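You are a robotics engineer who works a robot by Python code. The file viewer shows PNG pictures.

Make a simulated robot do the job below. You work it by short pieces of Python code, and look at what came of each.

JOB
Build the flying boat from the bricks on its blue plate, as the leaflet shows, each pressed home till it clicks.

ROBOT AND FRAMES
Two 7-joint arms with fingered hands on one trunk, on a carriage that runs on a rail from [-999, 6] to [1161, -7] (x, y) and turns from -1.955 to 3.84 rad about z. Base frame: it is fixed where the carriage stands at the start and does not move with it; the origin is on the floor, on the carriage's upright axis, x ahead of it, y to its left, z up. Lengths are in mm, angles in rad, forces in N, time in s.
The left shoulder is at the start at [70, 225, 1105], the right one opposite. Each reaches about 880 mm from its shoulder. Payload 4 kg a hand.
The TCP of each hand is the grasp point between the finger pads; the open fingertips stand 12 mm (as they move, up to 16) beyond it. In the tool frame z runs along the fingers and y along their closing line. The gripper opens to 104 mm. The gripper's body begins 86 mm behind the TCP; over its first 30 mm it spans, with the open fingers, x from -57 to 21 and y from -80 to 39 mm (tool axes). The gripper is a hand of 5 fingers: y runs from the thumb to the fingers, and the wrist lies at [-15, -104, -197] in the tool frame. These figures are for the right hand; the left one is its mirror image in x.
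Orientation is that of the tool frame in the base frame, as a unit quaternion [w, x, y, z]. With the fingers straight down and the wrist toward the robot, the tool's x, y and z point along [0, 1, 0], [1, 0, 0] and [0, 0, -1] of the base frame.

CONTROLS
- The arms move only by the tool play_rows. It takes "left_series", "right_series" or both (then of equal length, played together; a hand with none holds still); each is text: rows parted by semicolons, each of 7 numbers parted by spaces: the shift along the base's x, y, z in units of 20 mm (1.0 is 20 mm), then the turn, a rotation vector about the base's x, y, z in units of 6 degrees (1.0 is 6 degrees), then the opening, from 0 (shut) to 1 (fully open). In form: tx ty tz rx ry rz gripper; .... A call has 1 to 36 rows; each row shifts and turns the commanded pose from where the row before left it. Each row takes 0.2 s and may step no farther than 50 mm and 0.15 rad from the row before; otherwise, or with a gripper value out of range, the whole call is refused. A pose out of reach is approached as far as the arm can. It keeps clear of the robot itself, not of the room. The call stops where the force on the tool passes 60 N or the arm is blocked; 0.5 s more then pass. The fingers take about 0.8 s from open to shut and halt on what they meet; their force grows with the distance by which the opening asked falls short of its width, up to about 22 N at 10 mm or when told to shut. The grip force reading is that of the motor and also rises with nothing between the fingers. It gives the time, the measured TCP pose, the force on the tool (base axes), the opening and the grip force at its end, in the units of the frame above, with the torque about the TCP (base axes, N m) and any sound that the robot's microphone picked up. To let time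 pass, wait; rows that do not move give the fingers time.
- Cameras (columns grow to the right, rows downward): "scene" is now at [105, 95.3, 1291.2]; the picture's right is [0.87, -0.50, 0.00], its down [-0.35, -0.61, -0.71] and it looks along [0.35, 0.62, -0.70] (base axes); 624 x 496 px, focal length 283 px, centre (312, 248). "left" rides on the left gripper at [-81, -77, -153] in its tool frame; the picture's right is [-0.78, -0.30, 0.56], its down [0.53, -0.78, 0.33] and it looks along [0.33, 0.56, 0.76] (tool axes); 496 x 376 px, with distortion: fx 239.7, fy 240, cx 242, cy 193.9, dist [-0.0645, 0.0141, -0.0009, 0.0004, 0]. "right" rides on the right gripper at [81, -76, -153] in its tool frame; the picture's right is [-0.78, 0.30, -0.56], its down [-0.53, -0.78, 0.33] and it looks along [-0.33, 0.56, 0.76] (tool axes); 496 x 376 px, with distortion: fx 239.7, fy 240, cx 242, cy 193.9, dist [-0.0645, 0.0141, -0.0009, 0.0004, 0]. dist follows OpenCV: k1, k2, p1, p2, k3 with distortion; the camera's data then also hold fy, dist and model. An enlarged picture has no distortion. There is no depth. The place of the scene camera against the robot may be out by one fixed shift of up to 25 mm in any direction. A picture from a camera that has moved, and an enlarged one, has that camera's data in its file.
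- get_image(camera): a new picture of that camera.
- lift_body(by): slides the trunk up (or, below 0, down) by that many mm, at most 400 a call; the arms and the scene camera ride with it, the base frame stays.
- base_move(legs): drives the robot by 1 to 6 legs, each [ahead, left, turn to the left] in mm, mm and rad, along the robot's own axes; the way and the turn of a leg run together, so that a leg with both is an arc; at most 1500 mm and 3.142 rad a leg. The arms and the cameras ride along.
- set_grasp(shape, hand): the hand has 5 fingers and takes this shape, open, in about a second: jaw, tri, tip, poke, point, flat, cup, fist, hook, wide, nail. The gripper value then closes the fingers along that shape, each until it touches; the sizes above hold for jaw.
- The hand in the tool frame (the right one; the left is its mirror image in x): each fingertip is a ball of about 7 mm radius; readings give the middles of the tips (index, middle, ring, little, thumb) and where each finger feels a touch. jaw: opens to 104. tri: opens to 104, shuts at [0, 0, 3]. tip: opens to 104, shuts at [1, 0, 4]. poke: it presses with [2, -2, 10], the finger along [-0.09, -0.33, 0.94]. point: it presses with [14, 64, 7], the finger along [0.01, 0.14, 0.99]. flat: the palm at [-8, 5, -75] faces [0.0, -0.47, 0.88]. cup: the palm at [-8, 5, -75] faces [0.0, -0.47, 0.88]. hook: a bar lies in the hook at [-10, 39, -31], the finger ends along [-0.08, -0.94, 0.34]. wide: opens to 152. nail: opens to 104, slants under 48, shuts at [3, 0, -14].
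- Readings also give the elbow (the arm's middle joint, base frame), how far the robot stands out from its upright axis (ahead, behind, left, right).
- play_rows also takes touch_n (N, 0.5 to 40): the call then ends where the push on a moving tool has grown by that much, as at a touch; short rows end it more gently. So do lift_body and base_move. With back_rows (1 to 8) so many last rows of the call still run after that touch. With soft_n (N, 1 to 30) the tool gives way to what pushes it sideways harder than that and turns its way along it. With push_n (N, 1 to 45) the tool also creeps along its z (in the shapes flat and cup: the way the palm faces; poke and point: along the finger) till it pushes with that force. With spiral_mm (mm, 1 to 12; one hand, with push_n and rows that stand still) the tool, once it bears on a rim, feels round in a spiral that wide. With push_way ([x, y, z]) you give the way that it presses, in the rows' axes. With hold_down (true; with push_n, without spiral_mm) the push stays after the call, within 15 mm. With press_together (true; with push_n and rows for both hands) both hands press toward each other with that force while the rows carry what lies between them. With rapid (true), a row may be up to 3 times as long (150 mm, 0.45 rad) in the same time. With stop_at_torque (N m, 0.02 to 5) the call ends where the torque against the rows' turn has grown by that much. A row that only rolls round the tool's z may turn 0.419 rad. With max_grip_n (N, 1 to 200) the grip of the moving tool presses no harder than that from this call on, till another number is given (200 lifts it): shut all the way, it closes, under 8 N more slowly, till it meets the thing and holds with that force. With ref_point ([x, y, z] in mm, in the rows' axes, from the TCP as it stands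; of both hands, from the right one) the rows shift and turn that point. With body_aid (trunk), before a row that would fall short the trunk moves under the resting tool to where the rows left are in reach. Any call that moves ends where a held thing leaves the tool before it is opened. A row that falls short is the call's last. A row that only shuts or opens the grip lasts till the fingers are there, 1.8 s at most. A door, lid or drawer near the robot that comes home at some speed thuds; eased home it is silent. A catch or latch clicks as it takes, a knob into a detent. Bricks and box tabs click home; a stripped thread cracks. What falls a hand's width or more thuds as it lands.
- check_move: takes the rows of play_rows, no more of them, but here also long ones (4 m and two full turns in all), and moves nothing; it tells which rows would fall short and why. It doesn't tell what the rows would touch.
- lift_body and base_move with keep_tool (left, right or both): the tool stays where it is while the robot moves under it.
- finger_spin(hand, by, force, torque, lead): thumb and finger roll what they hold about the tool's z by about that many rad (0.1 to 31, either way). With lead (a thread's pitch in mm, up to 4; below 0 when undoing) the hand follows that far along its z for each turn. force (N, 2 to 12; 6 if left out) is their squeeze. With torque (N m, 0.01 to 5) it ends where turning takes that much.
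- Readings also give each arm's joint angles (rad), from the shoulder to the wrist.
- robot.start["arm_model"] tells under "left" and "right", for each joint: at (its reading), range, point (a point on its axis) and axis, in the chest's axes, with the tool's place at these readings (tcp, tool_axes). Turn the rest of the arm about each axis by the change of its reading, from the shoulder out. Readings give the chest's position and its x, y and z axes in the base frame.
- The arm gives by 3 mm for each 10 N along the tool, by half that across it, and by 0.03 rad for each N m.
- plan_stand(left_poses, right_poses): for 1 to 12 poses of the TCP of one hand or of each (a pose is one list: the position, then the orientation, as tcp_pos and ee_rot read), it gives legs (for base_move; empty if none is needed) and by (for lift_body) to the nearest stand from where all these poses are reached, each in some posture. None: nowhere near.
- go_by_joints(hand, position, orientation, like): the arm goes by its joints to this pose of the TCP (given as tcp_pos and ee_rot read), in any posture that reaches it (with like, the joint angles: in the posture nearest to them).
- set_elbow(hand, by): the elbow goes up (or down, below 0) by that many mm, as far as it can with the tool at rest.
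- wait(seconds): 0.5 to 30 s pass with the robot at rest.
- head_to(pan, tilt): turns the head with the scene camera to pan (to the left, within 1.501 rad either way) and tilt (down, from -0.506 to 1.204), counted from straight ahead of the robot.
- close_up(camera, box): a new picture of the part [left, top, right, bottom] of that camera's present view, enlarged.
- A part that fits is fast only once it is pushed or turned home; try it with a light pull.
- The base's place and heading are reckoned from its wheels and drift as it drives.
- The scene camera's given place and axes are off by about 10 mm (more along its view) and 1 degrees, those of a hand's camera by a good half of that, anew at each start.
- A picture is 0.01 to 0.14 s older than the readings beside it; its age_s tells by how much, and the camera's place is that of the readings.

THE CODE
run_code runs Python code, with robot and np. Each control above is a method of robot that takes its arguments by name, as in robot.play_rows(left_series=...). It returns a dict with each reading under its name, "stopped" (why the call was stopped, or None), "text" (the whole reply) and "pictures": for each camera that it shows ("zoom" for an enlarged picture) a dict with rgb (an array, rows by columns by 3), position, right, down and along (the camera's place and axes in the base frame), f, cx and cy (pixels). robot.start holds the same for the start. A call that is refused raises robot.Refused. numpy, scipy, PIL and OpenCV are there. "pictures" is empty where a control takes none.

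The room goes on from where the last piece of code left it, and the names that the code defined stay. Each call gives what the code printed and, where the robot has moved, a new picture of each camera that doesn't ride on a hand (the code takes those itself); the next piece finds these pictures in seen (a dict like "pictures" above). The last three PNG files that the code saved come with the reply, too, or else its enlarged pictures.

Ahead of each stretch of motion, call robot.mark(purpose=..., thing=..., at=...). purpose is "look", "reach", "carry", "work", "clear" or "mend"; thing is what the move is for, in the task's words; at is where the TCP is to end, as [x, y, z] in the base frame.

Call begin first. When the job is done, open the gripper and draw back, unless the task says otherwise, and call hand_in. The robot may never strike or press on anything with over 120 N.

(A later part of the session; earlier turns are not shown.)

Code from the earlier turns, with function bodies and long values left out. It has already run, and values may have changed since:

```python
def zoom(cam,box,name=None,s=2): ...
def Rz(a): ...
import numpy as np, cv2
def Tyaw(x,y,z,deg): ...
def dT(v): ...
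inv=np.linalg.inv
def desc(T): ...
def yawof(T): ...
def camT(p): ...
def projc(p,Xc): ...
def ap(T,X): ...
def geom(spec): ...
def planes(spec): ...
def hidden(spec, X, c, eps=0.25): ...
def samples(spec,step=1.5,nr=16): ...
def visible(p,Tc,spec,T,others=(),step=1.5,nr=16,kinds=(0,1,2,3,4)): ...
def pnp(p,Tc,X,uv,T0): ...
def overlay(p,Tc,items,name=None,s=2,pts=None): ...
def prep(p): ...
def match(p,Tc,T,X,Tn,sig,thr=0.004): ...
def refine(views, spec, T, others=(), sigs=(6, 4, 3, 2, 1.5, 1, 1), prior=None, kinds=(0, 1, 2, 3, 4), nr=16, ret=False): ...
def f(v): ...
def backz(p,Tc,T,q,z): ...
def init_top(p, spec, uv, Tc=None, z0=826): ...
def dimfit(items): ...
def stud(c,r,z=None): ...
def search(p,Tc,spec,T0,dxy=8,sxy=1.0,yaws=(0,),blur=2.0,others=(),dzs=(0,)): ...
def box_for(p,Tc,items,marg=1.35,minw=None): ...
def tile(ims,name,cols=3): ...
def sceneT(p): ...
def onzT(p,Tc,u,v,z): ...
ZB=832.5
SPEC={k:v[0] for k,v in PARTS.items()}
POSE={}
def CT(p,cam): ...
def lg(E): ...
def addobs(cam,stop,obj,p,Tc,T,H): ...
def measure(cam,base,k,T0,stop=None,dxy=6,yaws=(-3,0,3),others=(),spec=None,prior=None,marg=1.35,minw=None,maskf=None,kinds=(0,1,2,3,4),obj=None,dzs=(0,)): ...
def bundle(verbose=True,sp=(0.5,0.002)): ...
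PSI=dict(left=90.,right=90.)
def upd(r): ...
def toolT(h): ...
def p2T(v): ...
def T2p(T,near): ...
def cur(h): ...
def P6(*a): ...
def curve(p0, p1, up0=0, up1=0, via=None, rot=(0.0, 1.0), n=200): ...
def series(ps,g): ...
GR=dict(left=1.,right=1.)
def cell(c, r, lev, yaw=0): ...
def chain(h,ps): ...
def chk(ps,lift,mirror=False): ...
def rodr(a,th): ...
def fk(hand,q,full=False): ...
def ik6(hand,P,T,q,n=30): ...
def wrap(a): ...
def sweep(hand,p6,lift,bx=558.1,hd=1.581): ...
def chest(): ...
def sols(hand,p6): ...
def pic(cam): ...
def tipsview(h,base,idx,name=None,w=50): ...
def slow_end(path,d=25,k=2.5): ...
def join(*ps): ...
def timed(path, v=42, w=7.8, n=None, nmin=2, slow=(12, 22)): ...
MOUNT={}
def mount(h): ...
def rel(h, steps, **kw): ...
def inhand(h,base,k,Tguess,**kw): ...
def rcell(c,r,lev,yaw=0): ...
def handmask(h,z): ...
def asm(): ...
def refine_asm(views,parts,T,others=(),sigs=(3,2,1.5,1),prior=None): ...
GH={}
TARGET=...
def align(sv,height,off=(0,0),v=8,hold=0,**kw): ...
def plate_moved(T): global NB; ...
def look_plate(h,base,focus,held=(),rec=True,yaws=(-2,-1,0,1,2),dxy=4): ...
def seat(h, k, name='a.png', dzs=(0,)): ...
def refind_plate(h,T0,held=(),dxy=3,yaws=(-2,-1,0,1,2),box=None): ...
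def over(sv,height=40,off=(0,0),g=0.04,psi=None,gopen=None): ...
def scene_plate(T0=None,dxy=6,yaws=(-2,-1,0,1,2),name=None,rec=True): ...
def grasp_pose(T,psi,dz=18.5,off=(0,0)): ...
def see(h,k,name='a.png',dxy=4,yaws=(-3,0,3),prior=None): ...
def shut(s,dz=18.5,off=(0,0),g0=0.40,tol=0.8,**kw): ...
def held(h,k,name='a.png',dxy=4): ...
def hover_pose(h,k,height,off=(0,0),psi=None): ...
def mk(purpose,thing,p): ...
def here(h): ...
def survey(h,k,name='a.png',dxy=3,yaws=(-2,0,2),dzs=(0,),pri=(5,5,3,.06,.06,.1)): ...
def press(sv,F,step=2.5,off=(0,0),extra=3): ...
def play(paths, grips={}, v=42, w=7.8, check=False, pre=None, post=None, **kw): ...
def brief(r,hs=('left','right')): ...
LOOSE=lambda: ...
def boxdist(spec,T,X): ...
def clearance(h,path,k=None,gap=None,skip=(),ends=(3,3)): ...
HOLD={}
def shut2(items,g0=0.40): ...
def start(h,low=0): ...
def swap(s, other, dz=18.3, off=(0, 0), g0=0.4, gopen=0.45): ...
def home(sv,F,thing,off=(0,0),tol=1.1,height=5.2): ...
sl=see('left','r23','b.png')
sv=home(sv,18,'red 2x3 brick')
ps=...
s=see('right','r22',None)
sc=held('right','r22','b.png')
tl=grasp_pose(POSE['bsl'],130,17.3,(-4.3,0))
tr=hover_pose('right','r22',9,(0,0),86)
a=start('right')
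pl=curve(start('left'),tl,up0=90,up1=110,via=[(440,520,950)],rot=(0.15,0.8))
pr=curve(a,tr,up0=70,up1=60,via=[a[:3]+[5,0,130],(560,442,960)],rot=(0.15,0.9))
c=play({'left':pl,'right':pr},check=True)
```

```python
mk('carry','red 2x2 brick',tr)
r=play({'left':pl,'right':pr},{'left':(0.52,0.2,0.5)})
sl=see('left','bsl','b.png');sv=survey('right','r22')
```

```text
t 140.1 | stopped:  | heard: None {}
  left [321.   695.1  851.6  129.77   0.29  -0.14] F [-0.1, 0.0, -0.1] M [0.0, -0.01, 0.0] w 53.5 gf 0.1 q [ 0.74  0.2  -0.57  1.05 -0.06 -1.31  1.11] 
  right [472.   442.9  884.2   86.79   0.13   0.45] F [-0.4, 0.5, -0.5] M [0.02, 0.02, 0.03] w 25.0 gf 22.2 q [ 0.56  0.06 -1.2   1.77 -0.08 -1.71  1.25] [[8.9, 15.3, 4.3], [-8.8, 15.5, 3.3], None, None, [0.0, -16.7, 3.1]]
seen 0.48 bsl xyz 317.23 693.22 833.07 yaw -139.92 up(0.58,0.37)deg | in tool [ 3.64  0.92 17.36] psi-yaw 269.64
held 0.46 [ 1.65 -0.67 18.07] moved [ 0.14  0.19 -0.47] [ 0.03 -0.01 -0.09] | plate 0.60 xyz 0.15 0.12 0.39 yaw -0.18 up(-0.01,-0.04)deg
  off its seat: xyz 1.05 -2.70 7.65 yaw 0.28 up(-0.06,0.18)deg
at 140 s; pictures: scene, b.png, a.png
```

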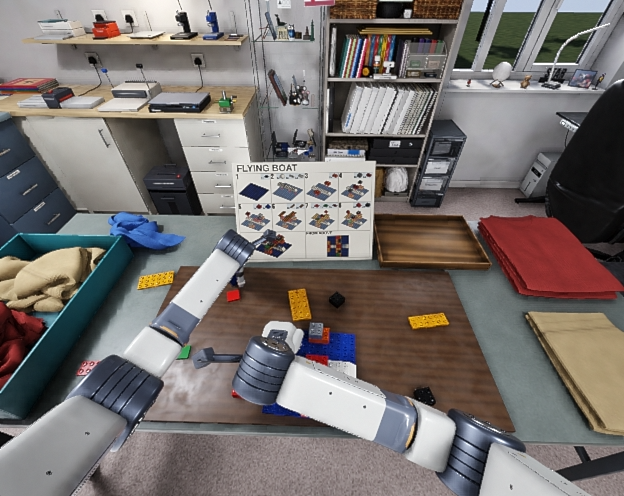

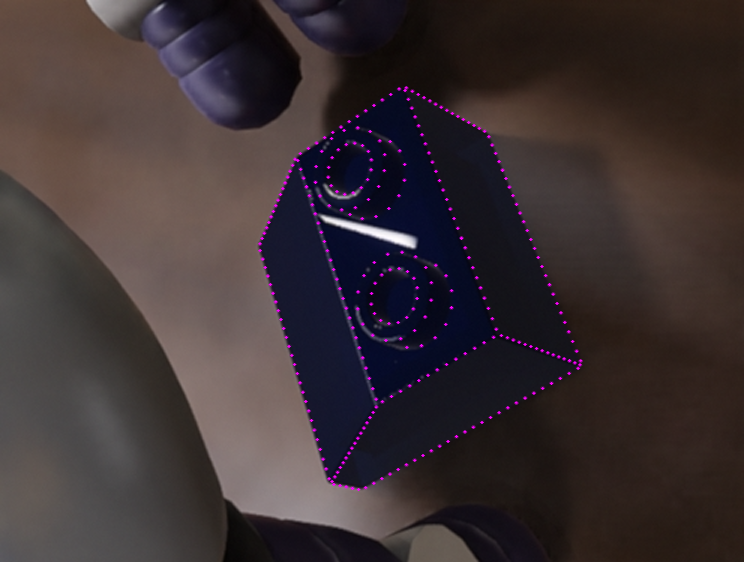

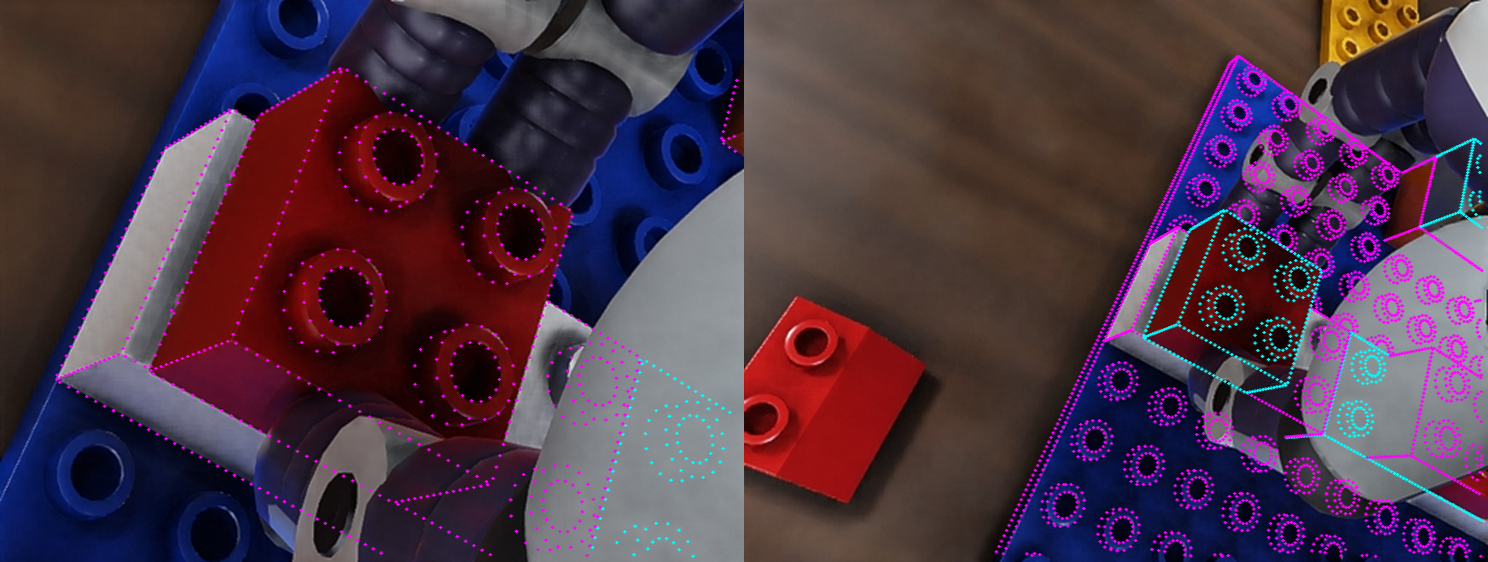

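```python
sv=home(sv,14,'red 2x2 brick')
```

```text
align by [-0.84  2.7  -2.45 -0.28  0.19  0.04]
t 140.9 | stopped:  | heard: None {}
  right [470.9  445.7  882.5   86.1    0.59   0.44] F [-0.2, 0.9, 0.5] M [0.01, -0.02, 0.01] w 25.0 gf 22.3 q [ 0.56  0.05 -1.2   1.75 -0.09 -1.71  1.26] [[8.5, 14.9, 3.5], [-8.9, 14.4, 3.7], None, None, [-0.5, -17.2, 2.8]]
held 0.45 [ 1.68 -0.73 18.  ] moved [-0.03 -0.06  0.07] [-0.12 -0.07  0.02] | plate 0.61 xyz 0.16 0.62 -0.20 yaw -0.22 up(0.07,0.05)deg
  off its seat: xyz -0.18 0.22 5.86 yaw -0.18 up(-0.07,-0.32)deg
press after [ 0.2  -0.13 -0.01  0.18 -0.32  0.1 ]
t 143.0 | stopped: stopped in row 8 (right hand): the force on the tool changed by as much as was asked; the  | heard: click {}
  right [470.5  446.7  875.    86.56   0.71   0.67] F [0.6, 0.3, 3.9] M [-0.03, 0.03, -0.05] w 25.3 gf 22.1 q [ 0.55  0.05 -1.2   1.74 -0.09 -1.68  1.25] [[8.6, 14.3, 4.3], [-9.1, 13.8, 3.0], None, None, [-0.7, -17.6, 2.2]]
held 0.41 [ 1.66 -1.44 17.27] moved [ 0.03 -0.71  0.72] [-0.28 -0.33 -0.05] | plate 0.60 xyz -1.37 1.88 0.51 yaw -0.28 up(0.03,0.09)deg
  off its seat: xyz 0.24 0.20 -0.37 yaw 0.14 up(-0.12,0.04)deg
OK
at 143 s; pictures: scene, b.png, a.png
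```

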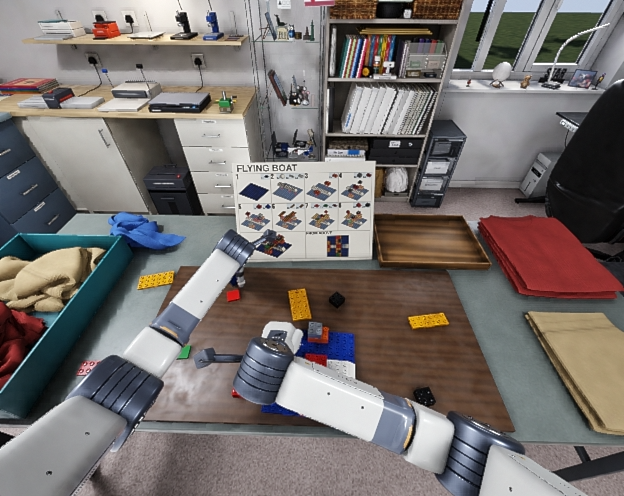

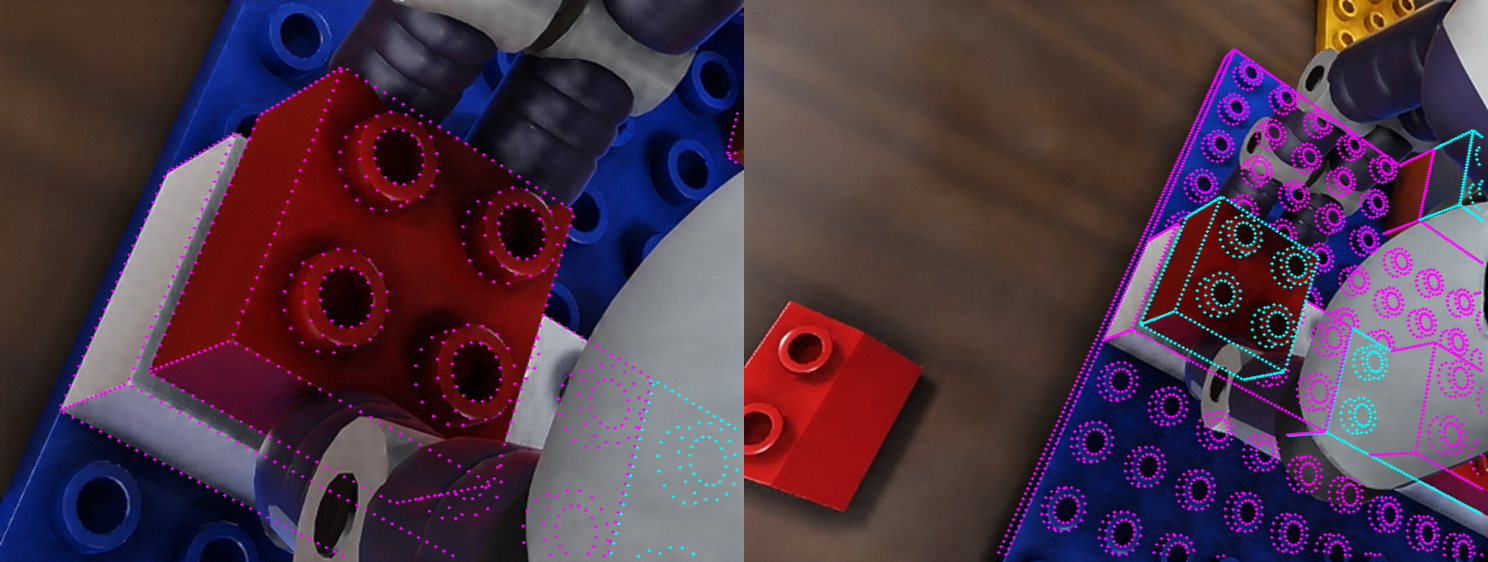

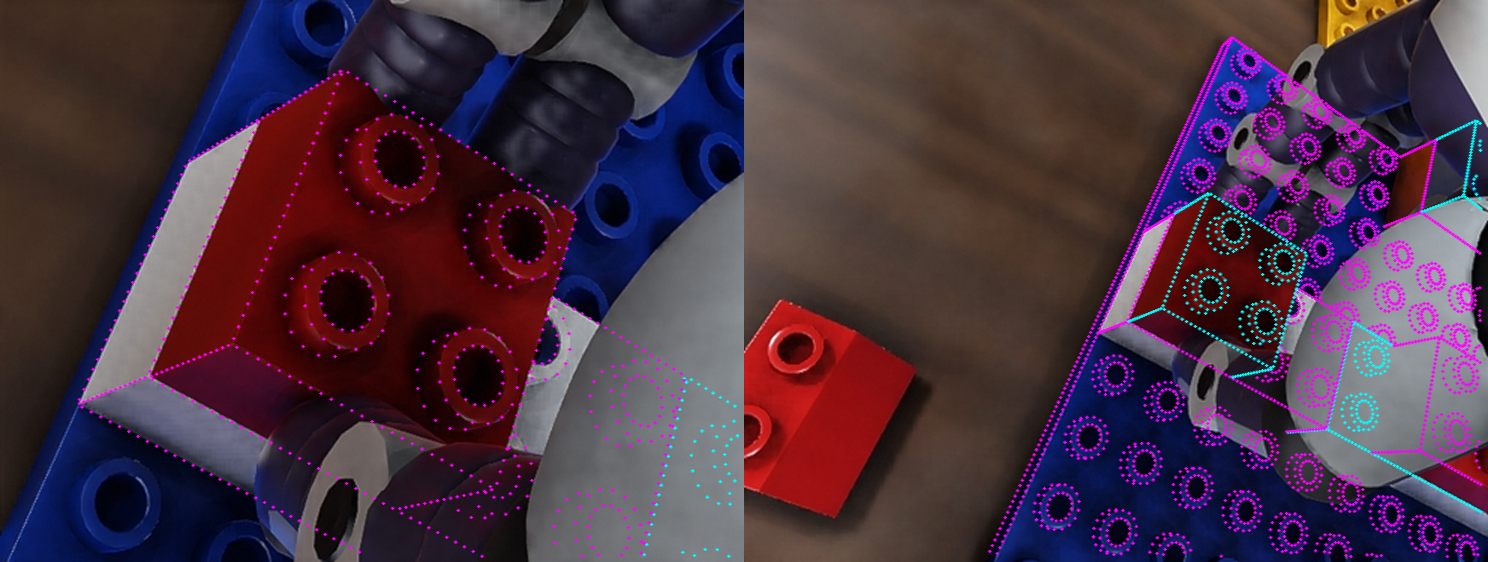

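```python
s=see('left','bsl',None)
mk('reach','blue slope',grasp_pose(s['T'],130,17,(-4.3,0)))
r=swap(s,'right',17.0,(-4.3,0))
sc=held('left','bsl','b.png');assert sc>0.25
def play(paths,grips={},v=42,w=7.8,check=False,pre=None,post=None,own=(),**kw):
    ns={h:len(timed(p,v,w))-1 for h,p in paths.items()};n=max(ns.values());a={};pre=pre or {};post=post or {}
    npre=max([len(x) for x in pre.values()]+[0]);npost=max([len(x) for x in post.values()]+[0])
    for h,p in paths.items():
        m=ns[h] if h in own else n
        gp=list(pre.get(h,[GR[h]]*npre));g0=gp[-1] if gp else GR[h];g=grips.get(h,g0)
        if isinstance(g,tuple):
            u=np.clip(((np.arange(m)+1)/m-g[1])/(g[2]-g[1]),0,1);g=g0+u*(g[0]-g0)
        g=list(np.broadcast_to(g,(m,)));g+=[g[-1]]*(n-m);gq=list(post.get(h,[g[-1]]*npost));ps=list(timed(p,v,w,m));ps+=[ps[-1]]*(n-m)
        a[h+'_series']=series([ps[0]]*npre+ps+[ps[-1]]*npost,gp+g+gq)
        if not check: GR[h]=float((g+gq)[-1])
    if check: return '%d rows: '%n+robot.check_move(**a)['text'].split('\n')[0]
    return brief(robot.play_rows(**a,**kw),list(paths))
plate_moved(Tyaw(sv['Tp'][0,3],sv['Tp'][1,3],ZB,yawof(sv['Tp'])))
tl=hover_pose('left','bsl',9,(4.5,0),-94);tr=grasp_pose(POSE['y26'],99,24);print(tl,tr)
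pl=curve(start('left'),tl,up0=110,up1=60,via=[(520,560,960),(610,440,960)],rot=(0.03,0.93));pr=curve(start('right'),tr,up0=110,up1=90,rot=(0.15,0.85))
print(timed(pl,42,8.4)[[0,1,2,3,8,16,-8,-5,-4,-3,-2,-1]])
c=play({'left':pl,'right':pr},w=8.4,own=('right',),check=True);print(c,clearance('left',pl,'bsl'),clearance('right',pr,gap=48))
```

```text
seen 0.49 bsl xyz 317.09 693.33 834.66 yaw -139.82 up(0.56,0.52)deg | in tool [ 3.62  1.58 17.78] psi-yaw 269.67
left shut by [-0.48  1.75 -0.85  0.33  0.    0.  ]
t 144.9 | stopped:  | heard: None {}
  left [321.2  698.   850.5  130.24   0.36   0.01] F [0.2, 0.5, 0.4] M [0.04, -0.01, 0.03] w 24.1 gf 21.7 q [ 0.74  0.2  -0.57  1.03 -0.07 -1.31  1.12] [[-9.0, 14.7, 3.8], [9.0, 13.7, 4.4], None, None, [-0.1, -16.8, 2.6]]
  right [470.7  444.2  875.9   86.56   0.25   0.68] F [-0.1, -0.6, -0.8] M [0.0, -0.01, 0.02] w 48.2 gf 0.1 q [ 0.55  0.05 -1.2   1.74 -0.09 -1.68  1.25] 
held 0.33 [ 4.64 -1.49 16.34] moved [0.28 1.45 0.58] [0.33 0.55 0.4 ]
[596.86 433.87 884.88 -94.47  -0.47   0.5 ] [845.81 570.55 857.93  99.     0.     0.  ]
[[319.92 697.2  849.79 130.24   0.29  -0.02]
 [321.73 695.94 865.71 130.24   0.29  -0.02]
 [335.33 686.2  892.88 126.93   0.28  -0.01]
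 [357.06 670.01 912.21 118.56   0.25   0.01]
 [436.93 605.63 942.66  76.63   0.11   0.1 ]
 [525.94 523.65 951.81   9.54  -0.12   0.26]
 [581.98 460.87 941.79 -57.54  -0.34   0.41]
 [594.09 442.74 928.36 -82.7   -0.43   0.47]
 [596.57 437.33 917.98 -91.09  -0.46   0.49]
 [597.11 434.49 903.5  -94.47  -0.47   0.5 ]
 [596.91 433.92 891.54 -94.47  -0.47   0.5 ]
 [596.86 433.87 884.88 -94.47  -0.47   0.5 ]]
31 rows: every row is in reach ['w26 9.3 (part at 462 of 467)', 'wsl 9.3 (part at 462 of 467)', 'r23 4.7 (tip at 462 of 467)'] ['r22 7.3 (tip at 6 of 453)']
at 145 s; pictures: scene, b.png
```

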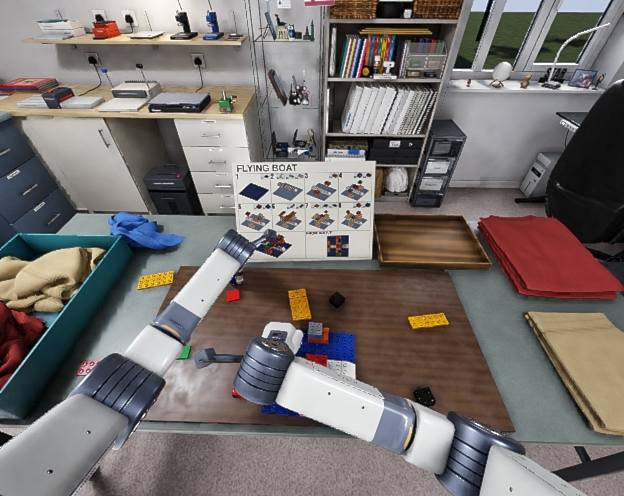

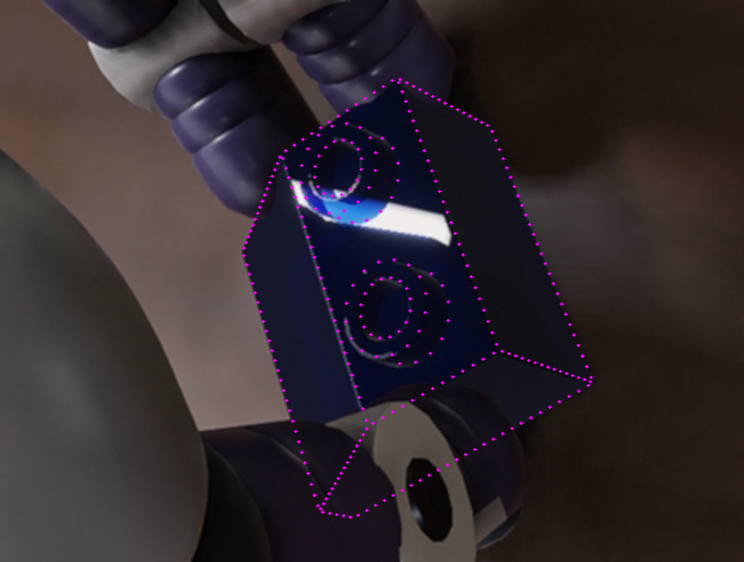

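```python
mk('carry','blue slope',tl)
r=play({'left':pl,'right':pr},{'right':(0.48,0.2,0.5)},w=8.4,own=('right',))
PSI['left']=-94;upd(r)
s=see('right','y26','b.png');sv=survey('left','bsl')
```

```text
t 151.5 | stopped:  | heard: None {}
  left [597.2  433.   884.2  265.19  -0.43   0.59] F [-0.5, -0.2, -0.6] M [-0.01, -0.01, -0.01] w 23.5 gf 22.3 q [ 1.12 -0.02 -1.49  1.05  1.68 -1.79 -2.13] [[-9.1, 14.4, 2.7], [9.4, 13.6, 4.2], None, None, [1.0, -17.5, 3.1]]
  right [844.7  572.1  856.4   99.18  -0.01   0.11] F [0.3, 0.2, -0.3] M [0.02, -0.01, 0.01] w 49.4 gf 0.0 q [ 0.48  0.86 -0.76  1.66  0.65 -0.92  0.5 ] 
seen 0.51 y26 xyz 847.31 570.68 833.46 yaw 8.97 up(-0.14,0.00)deg | in tool [-1.19 -1.76 23.16] psi-yaw 90.10
held 0.32 [ 4.28 -1.96 15.5 ] moved [-0.35  0.49  0.84] [-0.1   0.13 -0.39] | plate 0.61 xyz 0.44 1.47 0.69 yaw 0.21 up(0.09,-0.14)deg
  off its seat: xyz 4.60 -1.63 9.28 yaw -0.99 up(0.17,0.22)deg
at 152 s; pictures: scene, b.png, a.png
```

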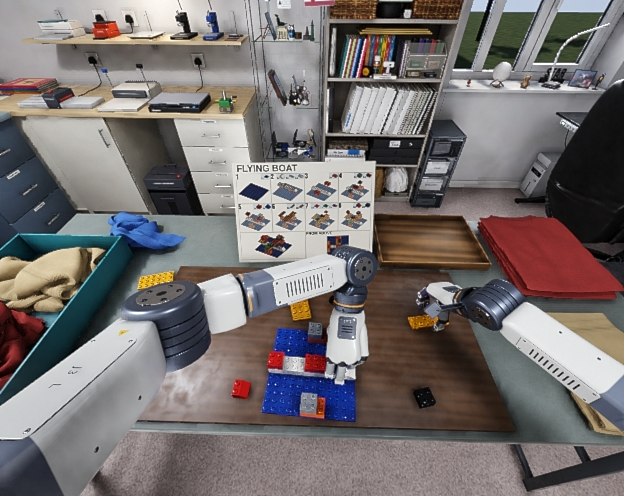

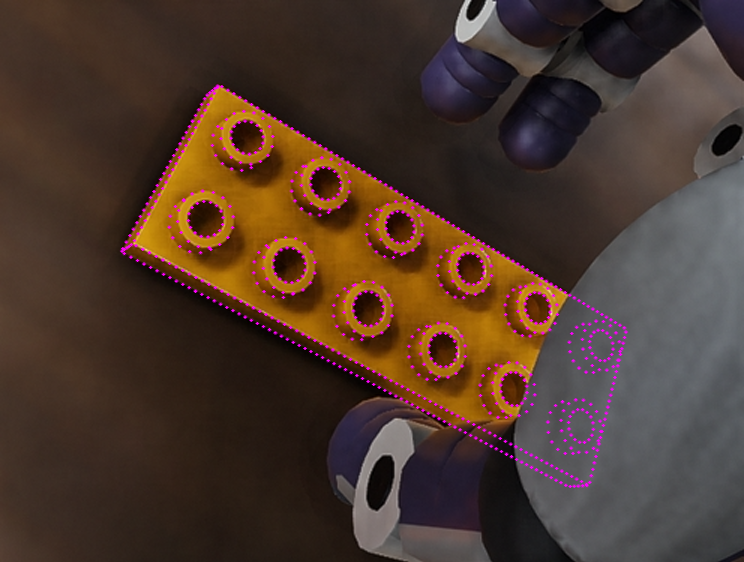

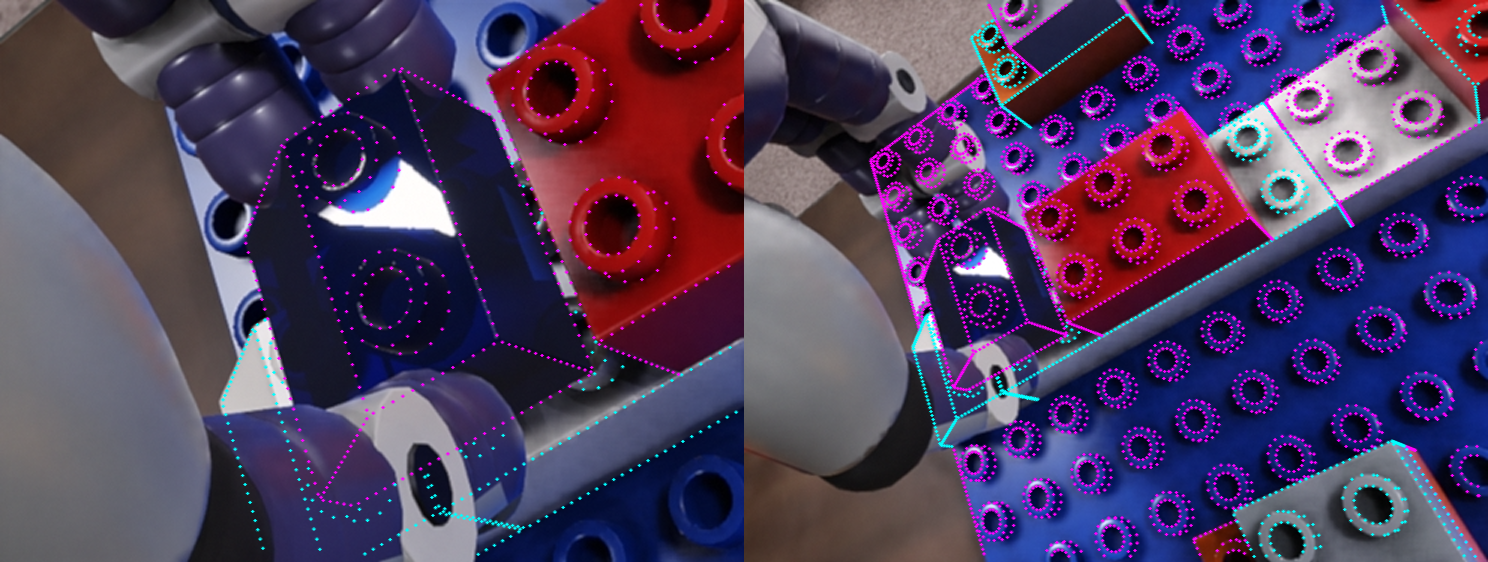

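```python
def bright(z,g=0.45):
    z2=dict(z);z2.pop('_g',None);z2['rgb']=(255*(z['rgb']/255.)**g).astype(np.uint8);return z2
base=pic('left');Tt=camT(base)@inv(MOUNT['left']);oth=[(s_,sv['Tp']@t) for s_,t in asm()[1:]]
bx=box_for(base,CT(base,'left'),[(SPEC['bsl'],sv['T'])],1.25)
zs=[zoom('left',bx) for i in range(4)];z=dict(zs[0]);z['rgb']=np.mean([q['rgb'] for q in zs],0).astype(np.uint8);z['mask']=handmask('left',z);zb=bright(z,0.6)
for kinds in((0,1,2,3,4),(0,1)):
    T,sc,obs,Hh=refine([(zb,CT(z,'left'))],SPEC['bsl'],sv['T'],others=oth,sigs=(3,2,1.5,1,1),kinds=kinds,ret=True,prior=(sv['T'],[5,5,3,.06,.06,.1]))
    print(kinds,(inv(Tt)@T)[:3,3],sc,desc(inv(sv['Tp']@TARGET['bsl'])@T))
tile([overlay(bright(z),CT(z,'left'),[],s=1.6),overlay(bright(z),CT(z,'left'),[(SPEC['bsl'],T)],s=1.6)],'a.png',2)
```

```text
(0, 1, 2, 3, 4) [ 4.28 -1.98 15.49] 0.3309635442178148 xyz 4.60 -1.62 9.29 yaw -0.99 up(0.16,0.16)deg
(0, 1) [ 4.44 -1.81 15.85] 0.30834962917000497 xyz 4.75 -1.80 8.93 yaw -1.00 up(0.22,0.47)deg
at 152 s; pictures: a.png
```

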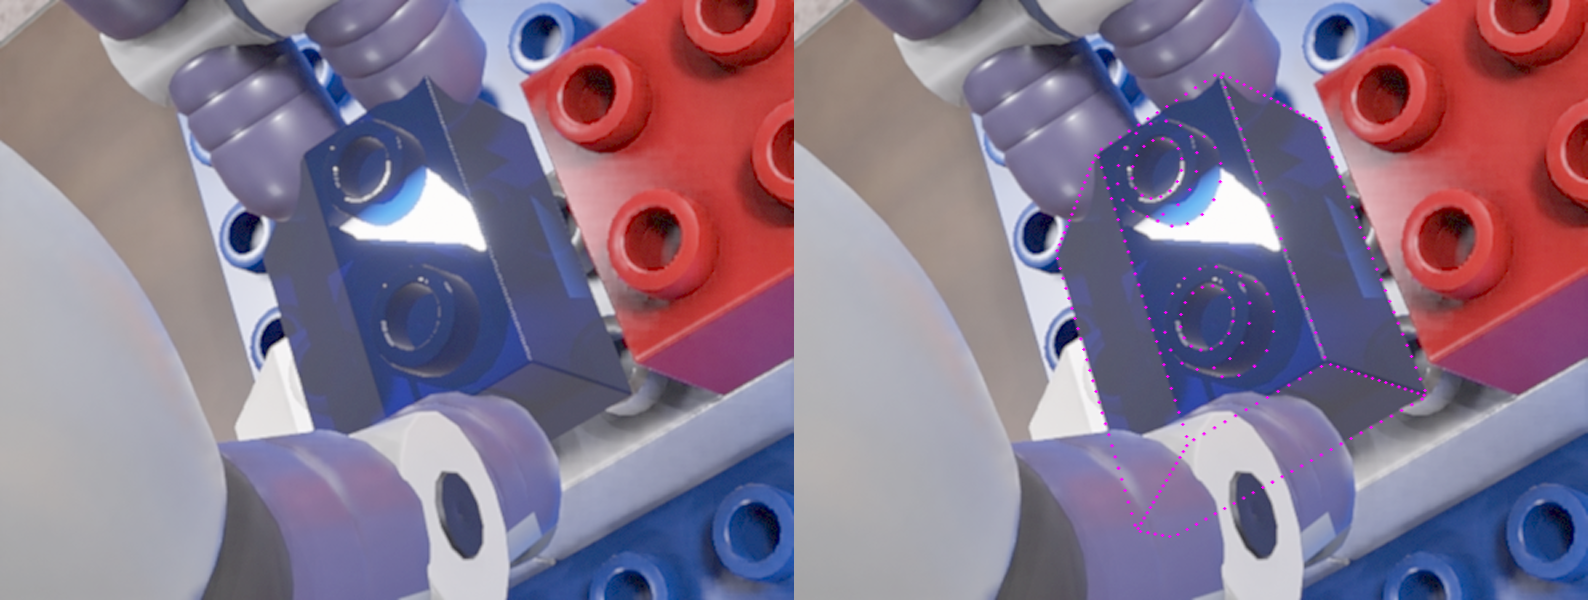

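```python
sv=home(sv,14,'blue slope',off=(0.15,0),height=6.0)
```

```text
align by [-4.35  1.81 -3.28  0.99  0.2  -0.19]
t 152.3 | stopped:  | heard: None {}
  left [591.8  434.3  882.2  -93.78  -0.44   0.47] F [-1.0, 0.5, -0.7] M [0.0, 0.01, -0.02] w 23.4 gf 22.0 q [ 1.11 -0.   -1.49  1.05  1.67 -1.78 -2.13] [[-8.8, 13.8, 3.2], [9.5, 14.2, 4.1], None, None, [0.3, -16.7, 2.7]]
held 0.31 [ 3.59 -2.85 14.32] moved [-0.68  0.89  1.18] [ 0.74  0.33 -0.01] | plate 0.61 xyz 1.25 -0.21 0.56 yaw 0.30 up(0.01,-0.11)deg
  off its seat: xyz -0.71 0.98 7.93 yaw 0.06 up(0.47,-0.57)deg
align by [ 0.68 -0.87 -1.93 -0.06 -0.6  -0.43]
t 152.9 | stopped:  | heard: None {}
  left [593.8  433.5  881.2  -93.9   -0.93  -0.31] F [0.0, -0.5, -0.4] M [0.01, 0.05, -0.02] w 23.4 gf 21.9 q [ 1.11  0.   -1.48  1.05  1.68 -1.78 -2.14] [[-8.6, 14.0, 4.4], [9.7, 14.5, 4.3], None, None, [0.1, -17.3, 3.1]]
held 0.29 [ 3.93 -2.09 15.07] moved [ 0.34 -0.77 -0.73] [-1.12  0.06 -0.27] | plate 0.61 xyz -0.04 -0.07 -0.01 yaw 0.31 up(0.03,-0.00)deg
  off its seat: xyz 0.22 -0.77 6.26 yaw -0.24 up(-0.23,0.94)deg
press after [ 0.03  0.51 -0.02  0.24  0.96  0.16]
t 154.9 | stopped: stopped in row 7 (left hand): the force on the tool changed by as much as was asked; the c | heard: click {}
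  left [594.1  434.5  875.   -93.32   0.22  -0.24] F [1.3, 0.1, 3.3] M [-0.06, 0.0, 0.0] w 23.6 gf 21.9 q [ 1.1   0.   -1.48  1.05  1.66 -1.77 -2.13] [[-9.6, 15.0, 3.9], [9.6, 14.5, 4.2], None, None, [-0.3, -17.0, 3.0]]
held 0.31 [ 4.6  -1.56 15.8 ] moved [ 0.67 -0.53 -0.73] [ 0.06 -0.22  0.37] | plate 0.61 xyz 1.16 -0.62 0.18 yaw 0.25 up(0.06,-0.10)deg
  off its seat: xyz 0.52 -0.32 -0.39 yaw 0.57 up(-0.39,-0.02)deg
OK
at 155 s; pictures: scene, b.png, a.png
```

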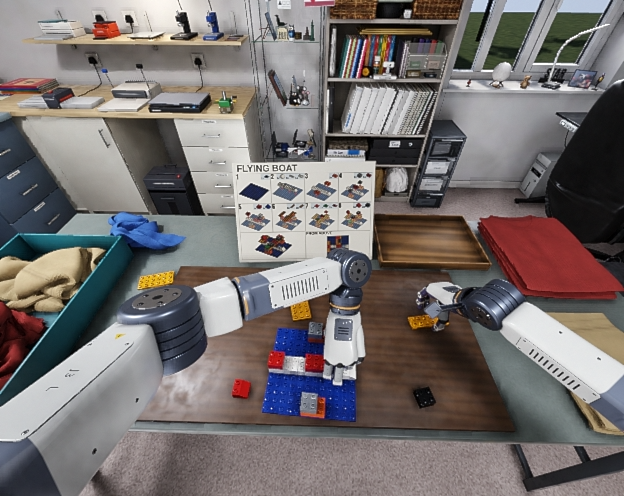

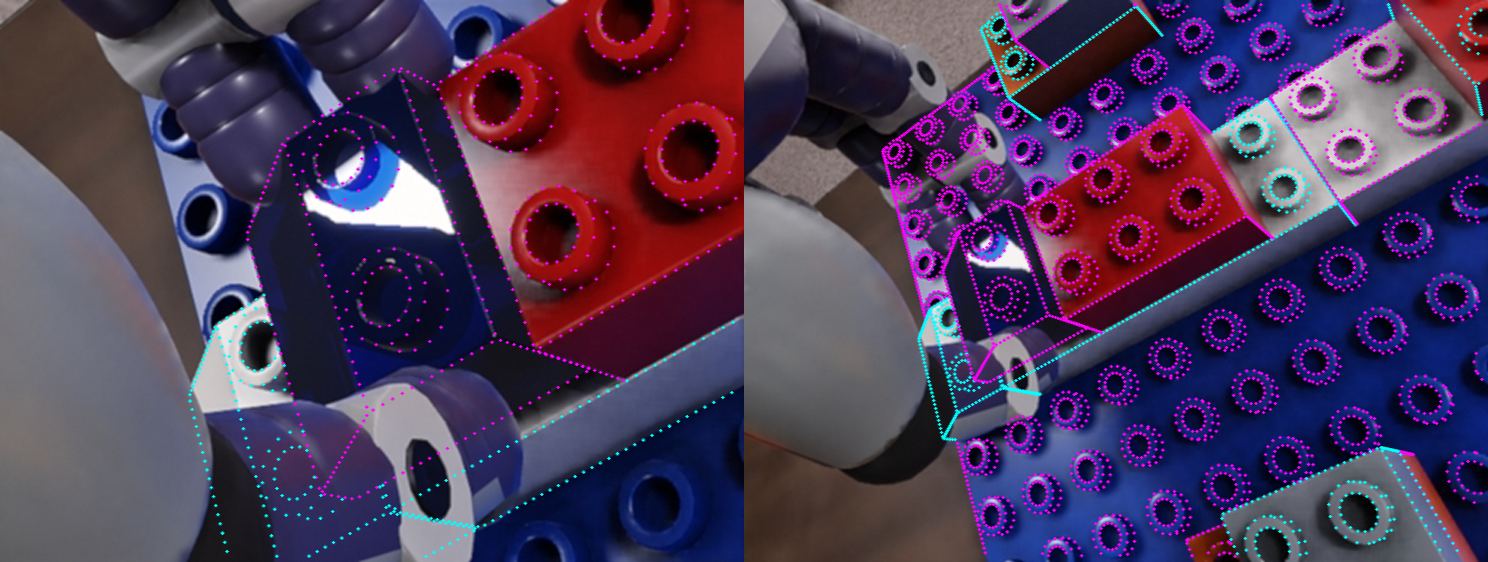

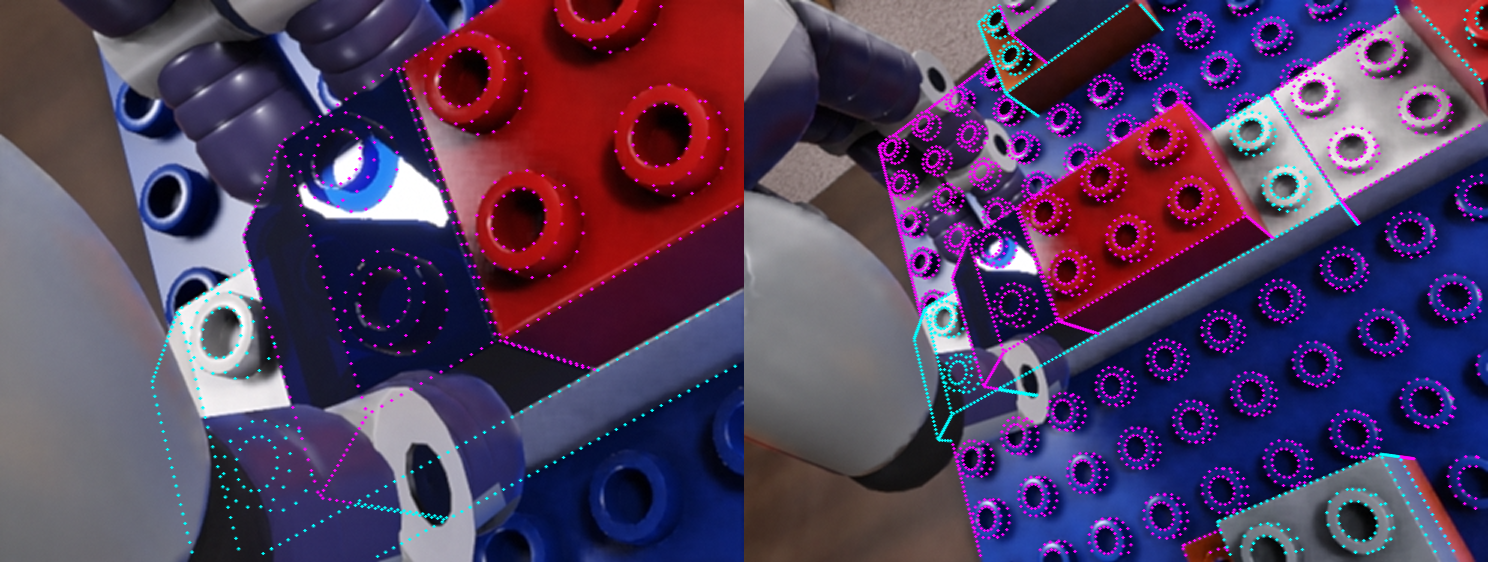

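```python
HOLD.pop('left')
tl=grasp_pose(POSE['y36M'],12,22);pl=curve(start('left',1.5),tl,up0=100,up1=90,rot=(0.12,0.85))
c=play({'left':pl},w=8.4,check=True);print(tl,c,clearance('left',pl,gap=48),clearance('left',pl,gap=68,ends=(60,3)));assert 'every' in c
mk('reach','yellow 3x6 plate',tl)
r=play({'left':pl},{'left':(0.64,0.3,0.6)},w=8.4,pre={'left':[0.45]});print(r['left_fingertips'])
sl=see('left','y36M','b.png')
```

```text
[509.79 613.62 855.93  12.23   0.     0.  ] 18 rows: every row is in reach ['w26 11.6 (tip at 4 of 273)', 'r23 9.7 (tip at 4 of 273)', 'bsl 4.4 (tip at 4 of 273)', 'y36M 9.5 (tip at 268 of 273)'] []
t 160.0 | stopped:  | heard: None {}
  left [509.3  615.5  856.8   11.86  -0.34   0.13] F [-0.4, 0.3, 0.5] M [0.02, 0.0, 0.02] w 65.8 gf 0.0 q [ 1.04  0.34 -1.29  1.01  1.62 -0.94 -0.95] 
[[-8.8, 40.4, 3.4], [8.3, 39.7, 4.2], [24.9, -7.1, -56.2], [35.4, -7.6, -62.3], [0.6, -41.3, 2.8]]
seen 0.52 y36M xyz 509.69 613.41 835.35 yaw -77.81 up(-0.19,-0.15)deg | in tool [-0.82  0.9  21.93] psi-yaw 89.74
at 160 s; pictures: scene, b.png
```

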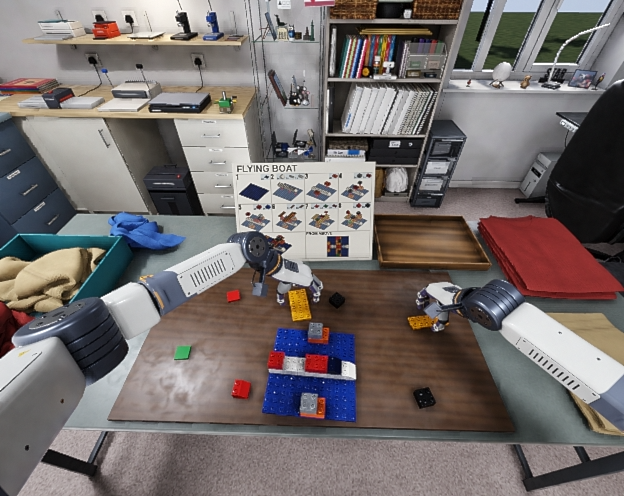

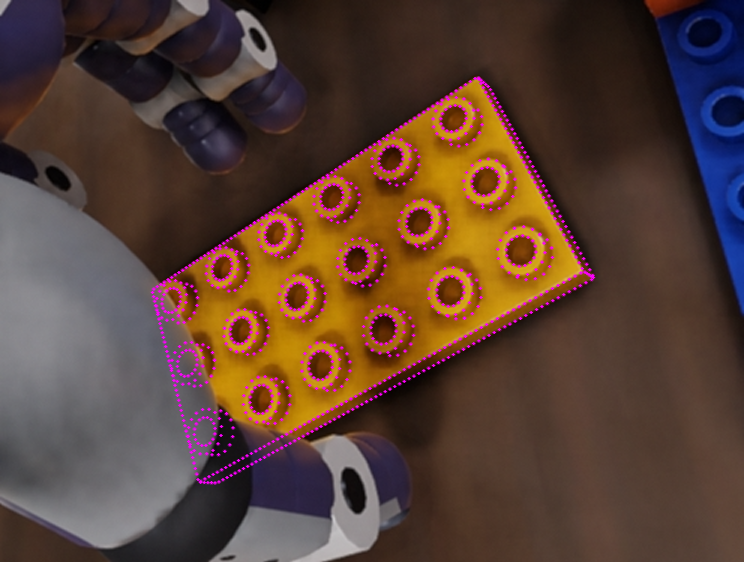

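```python
def touch_down(s,g,off=(0,0),F=2.5):
    h,k=s['h'],s['k'];a=T2p(s['Tt'],PSI[h]);b=grasp_pose(s['T'],a[3],15.5,off);ps=[a,b]+[b-[0,0,1.5*(i+1),0,0,0] for i in range(6)]
    GR[h]=g;r=brief(robot.play_rows(**{h+'_series':series(ps,g)},touch_n=F),[h]);print(r[h+'_fingertips']);return r
r=touch_down(sl,0.58)
sl=see('left','y36M','b.png')
```

```text
t 162.1 | stopped: stopped in row 7 (left hand): the force on the tool changed by as much as was asked; the c | heard: None {}
  left [509.8  614.5  843.4   12.34   0.3    0.2 ] F [0.5, 0.3, 0.3] M [-0.01, -0.01, 0.02] w 59.9 gf 0.1 q [ 1.02  0.33 -1.29  0.99  1.61 -0.91 -0.96] 
[[-8.2, 37.1, 4.1], [8.5, 37.0, 4.3], [25.0, -6.9, -54.8], [36.0, -8.3, -61.5], [0.1, -38.2, 3.1]]
seen 0.49 y36M xyz 509.33 614.45 834.70 yaw -77.82 up(-0.06,-0.06)deg | in tool [-0.41 -0.73  9.52] psi-yaw 90.25
at 162 s; pictures: scene, b.png
```

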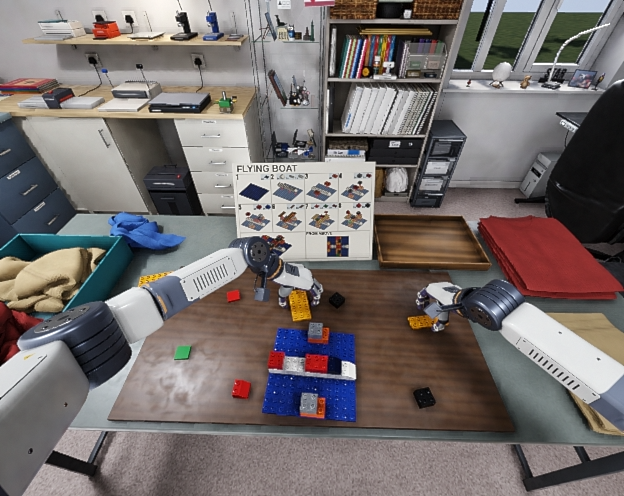

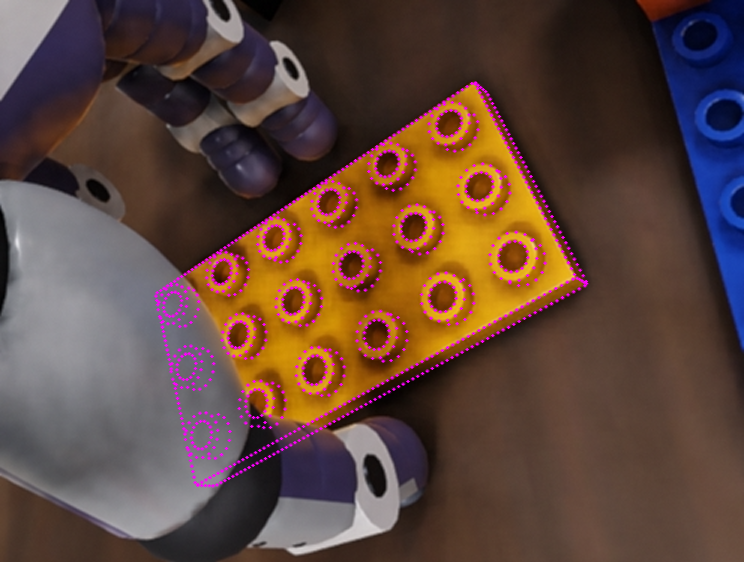

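```python
def close(s,N=200):
    h,k=s['h'],s['k'];r=rel(h,[(0,0,0,0.0)],max_grip_n=N);GH[h]=inv(s['Tt'])@s['T'];HOLD[h]=k;print(r[h+'_fingertips']);return r
r=close(sl,14)
sc=held('left','y36M','b.png')
```

```text
t 163.1 | stopped:  | heard: None {}
  left [510.1  614.6  843.7   12.34   0.3    0.2 ] F [-0.5, -0.4, 0.1] M [0.03, 0.0, -0.01] w 44.4 gf 9.1 q [ 1.02  0.33 -1.29  0.99  1.61 -0.91 -0.96] [None, [9.1, 22.4, 6.5], None, None, [0.0, -25.6, 6.0]]
[[-9.7, 27.6, 3.6], [9.6, 27.3, 4.3], [25.0, -6.9, -54.8], [36.0, -8.3, -61.5], [0.5, -32.2, 2.6]]
held 0.46 [-0.48 -2.41  9.72] moved [ 0.07 -1.68 -0.2 ] [-0.07  0.09 -0.27]
at 163 s; pictures: scene, b.png
```

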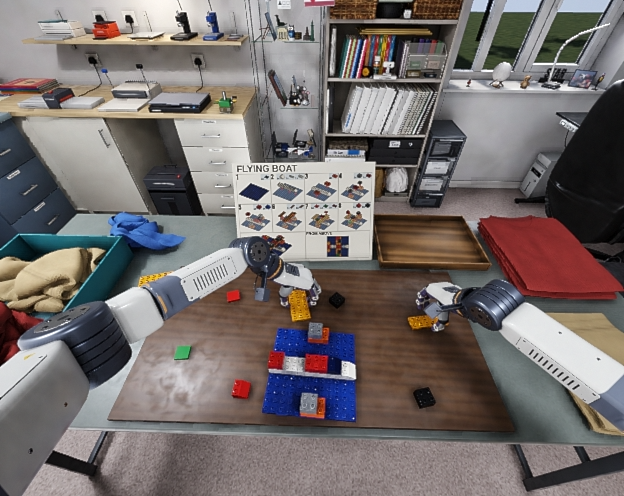

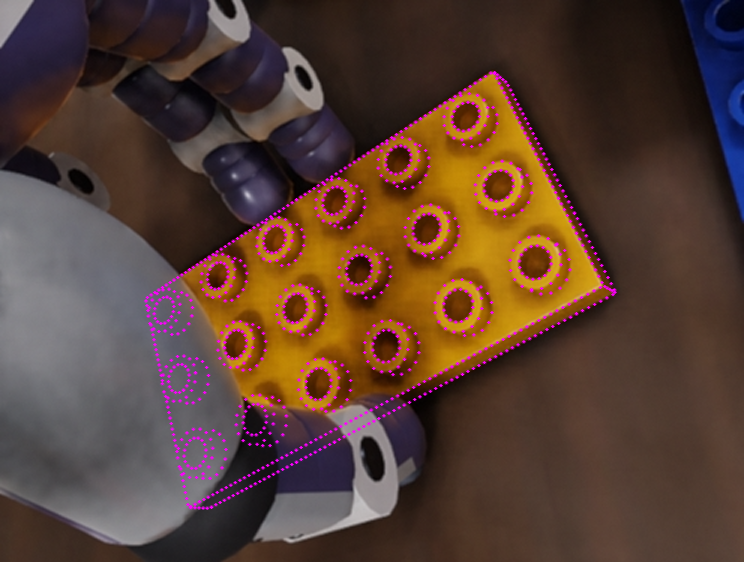

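```python
mk('carry','yellow 3x6 plate',[561,485,897])
r=rel('left',[(0,0,4,0),(0,0,9,0),(0,0,9,0)]);print(r['left_fingertips'])
sc=held('left','y36M','b.png')
```

```text
t 164.4 | stopped: stopped in row 3 (left hand): the held thing left the tool; the commanded pose is now the  | heard: None {}
  left [509.8  614.6  861.9   12.34   0.14   0.18] F [-0.1, 0.6, -0.6] M [0.03, 0.01, -0.02] w 21.8 gf 0.2 q [ 1.04  0.36 -1.29  1.05  1.6  -0.94 -0.91] 
[[-7.6, 17.3, 4.2], [9.2, 17.0, 4.4], [24.1, -7.5, -54.7], [36.7, -8.8, -62.4], [0.3, -18.3, 2.7]]
held 0.15 [-2.69 -5.49 11.65] moved [ 2.24 -3.06 -1.93] [ 3.36  1.97 -2.47]
at 165 s; pictures: scene, b.png
```

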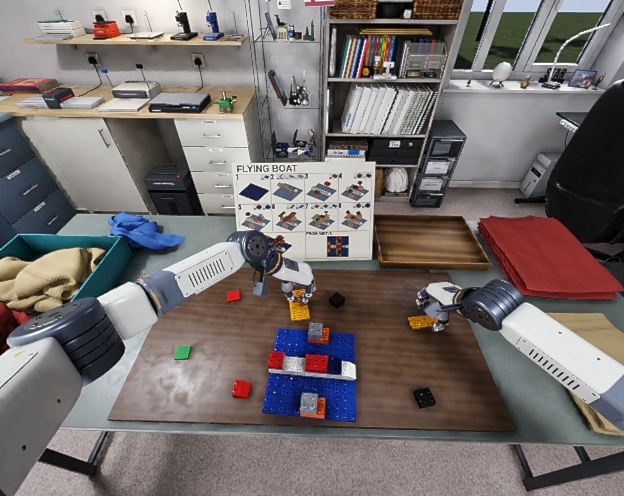

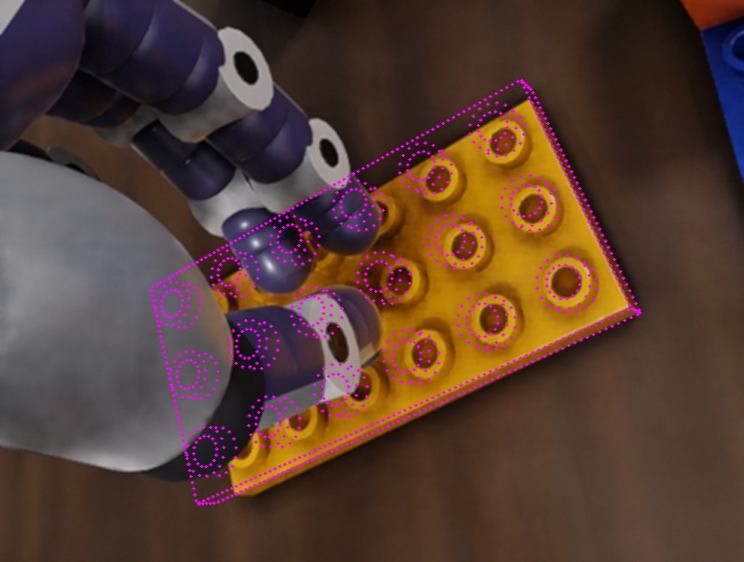

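```python
HOLD.pop('left');GR['left']=0.21
sl=see('left','y36M','b.png',dxy=6,yaws=(-6,-4,-2,0,2,4,6))
```

```text
seen 0.39 y36M xyz 508.12 613.53 834.78 yaw -79.88 up(-0.15,0.01)deg | in tool [-0.01 -2.03 27.95] psi-yaw 92.30
at 165 s; pictures: b.png
```

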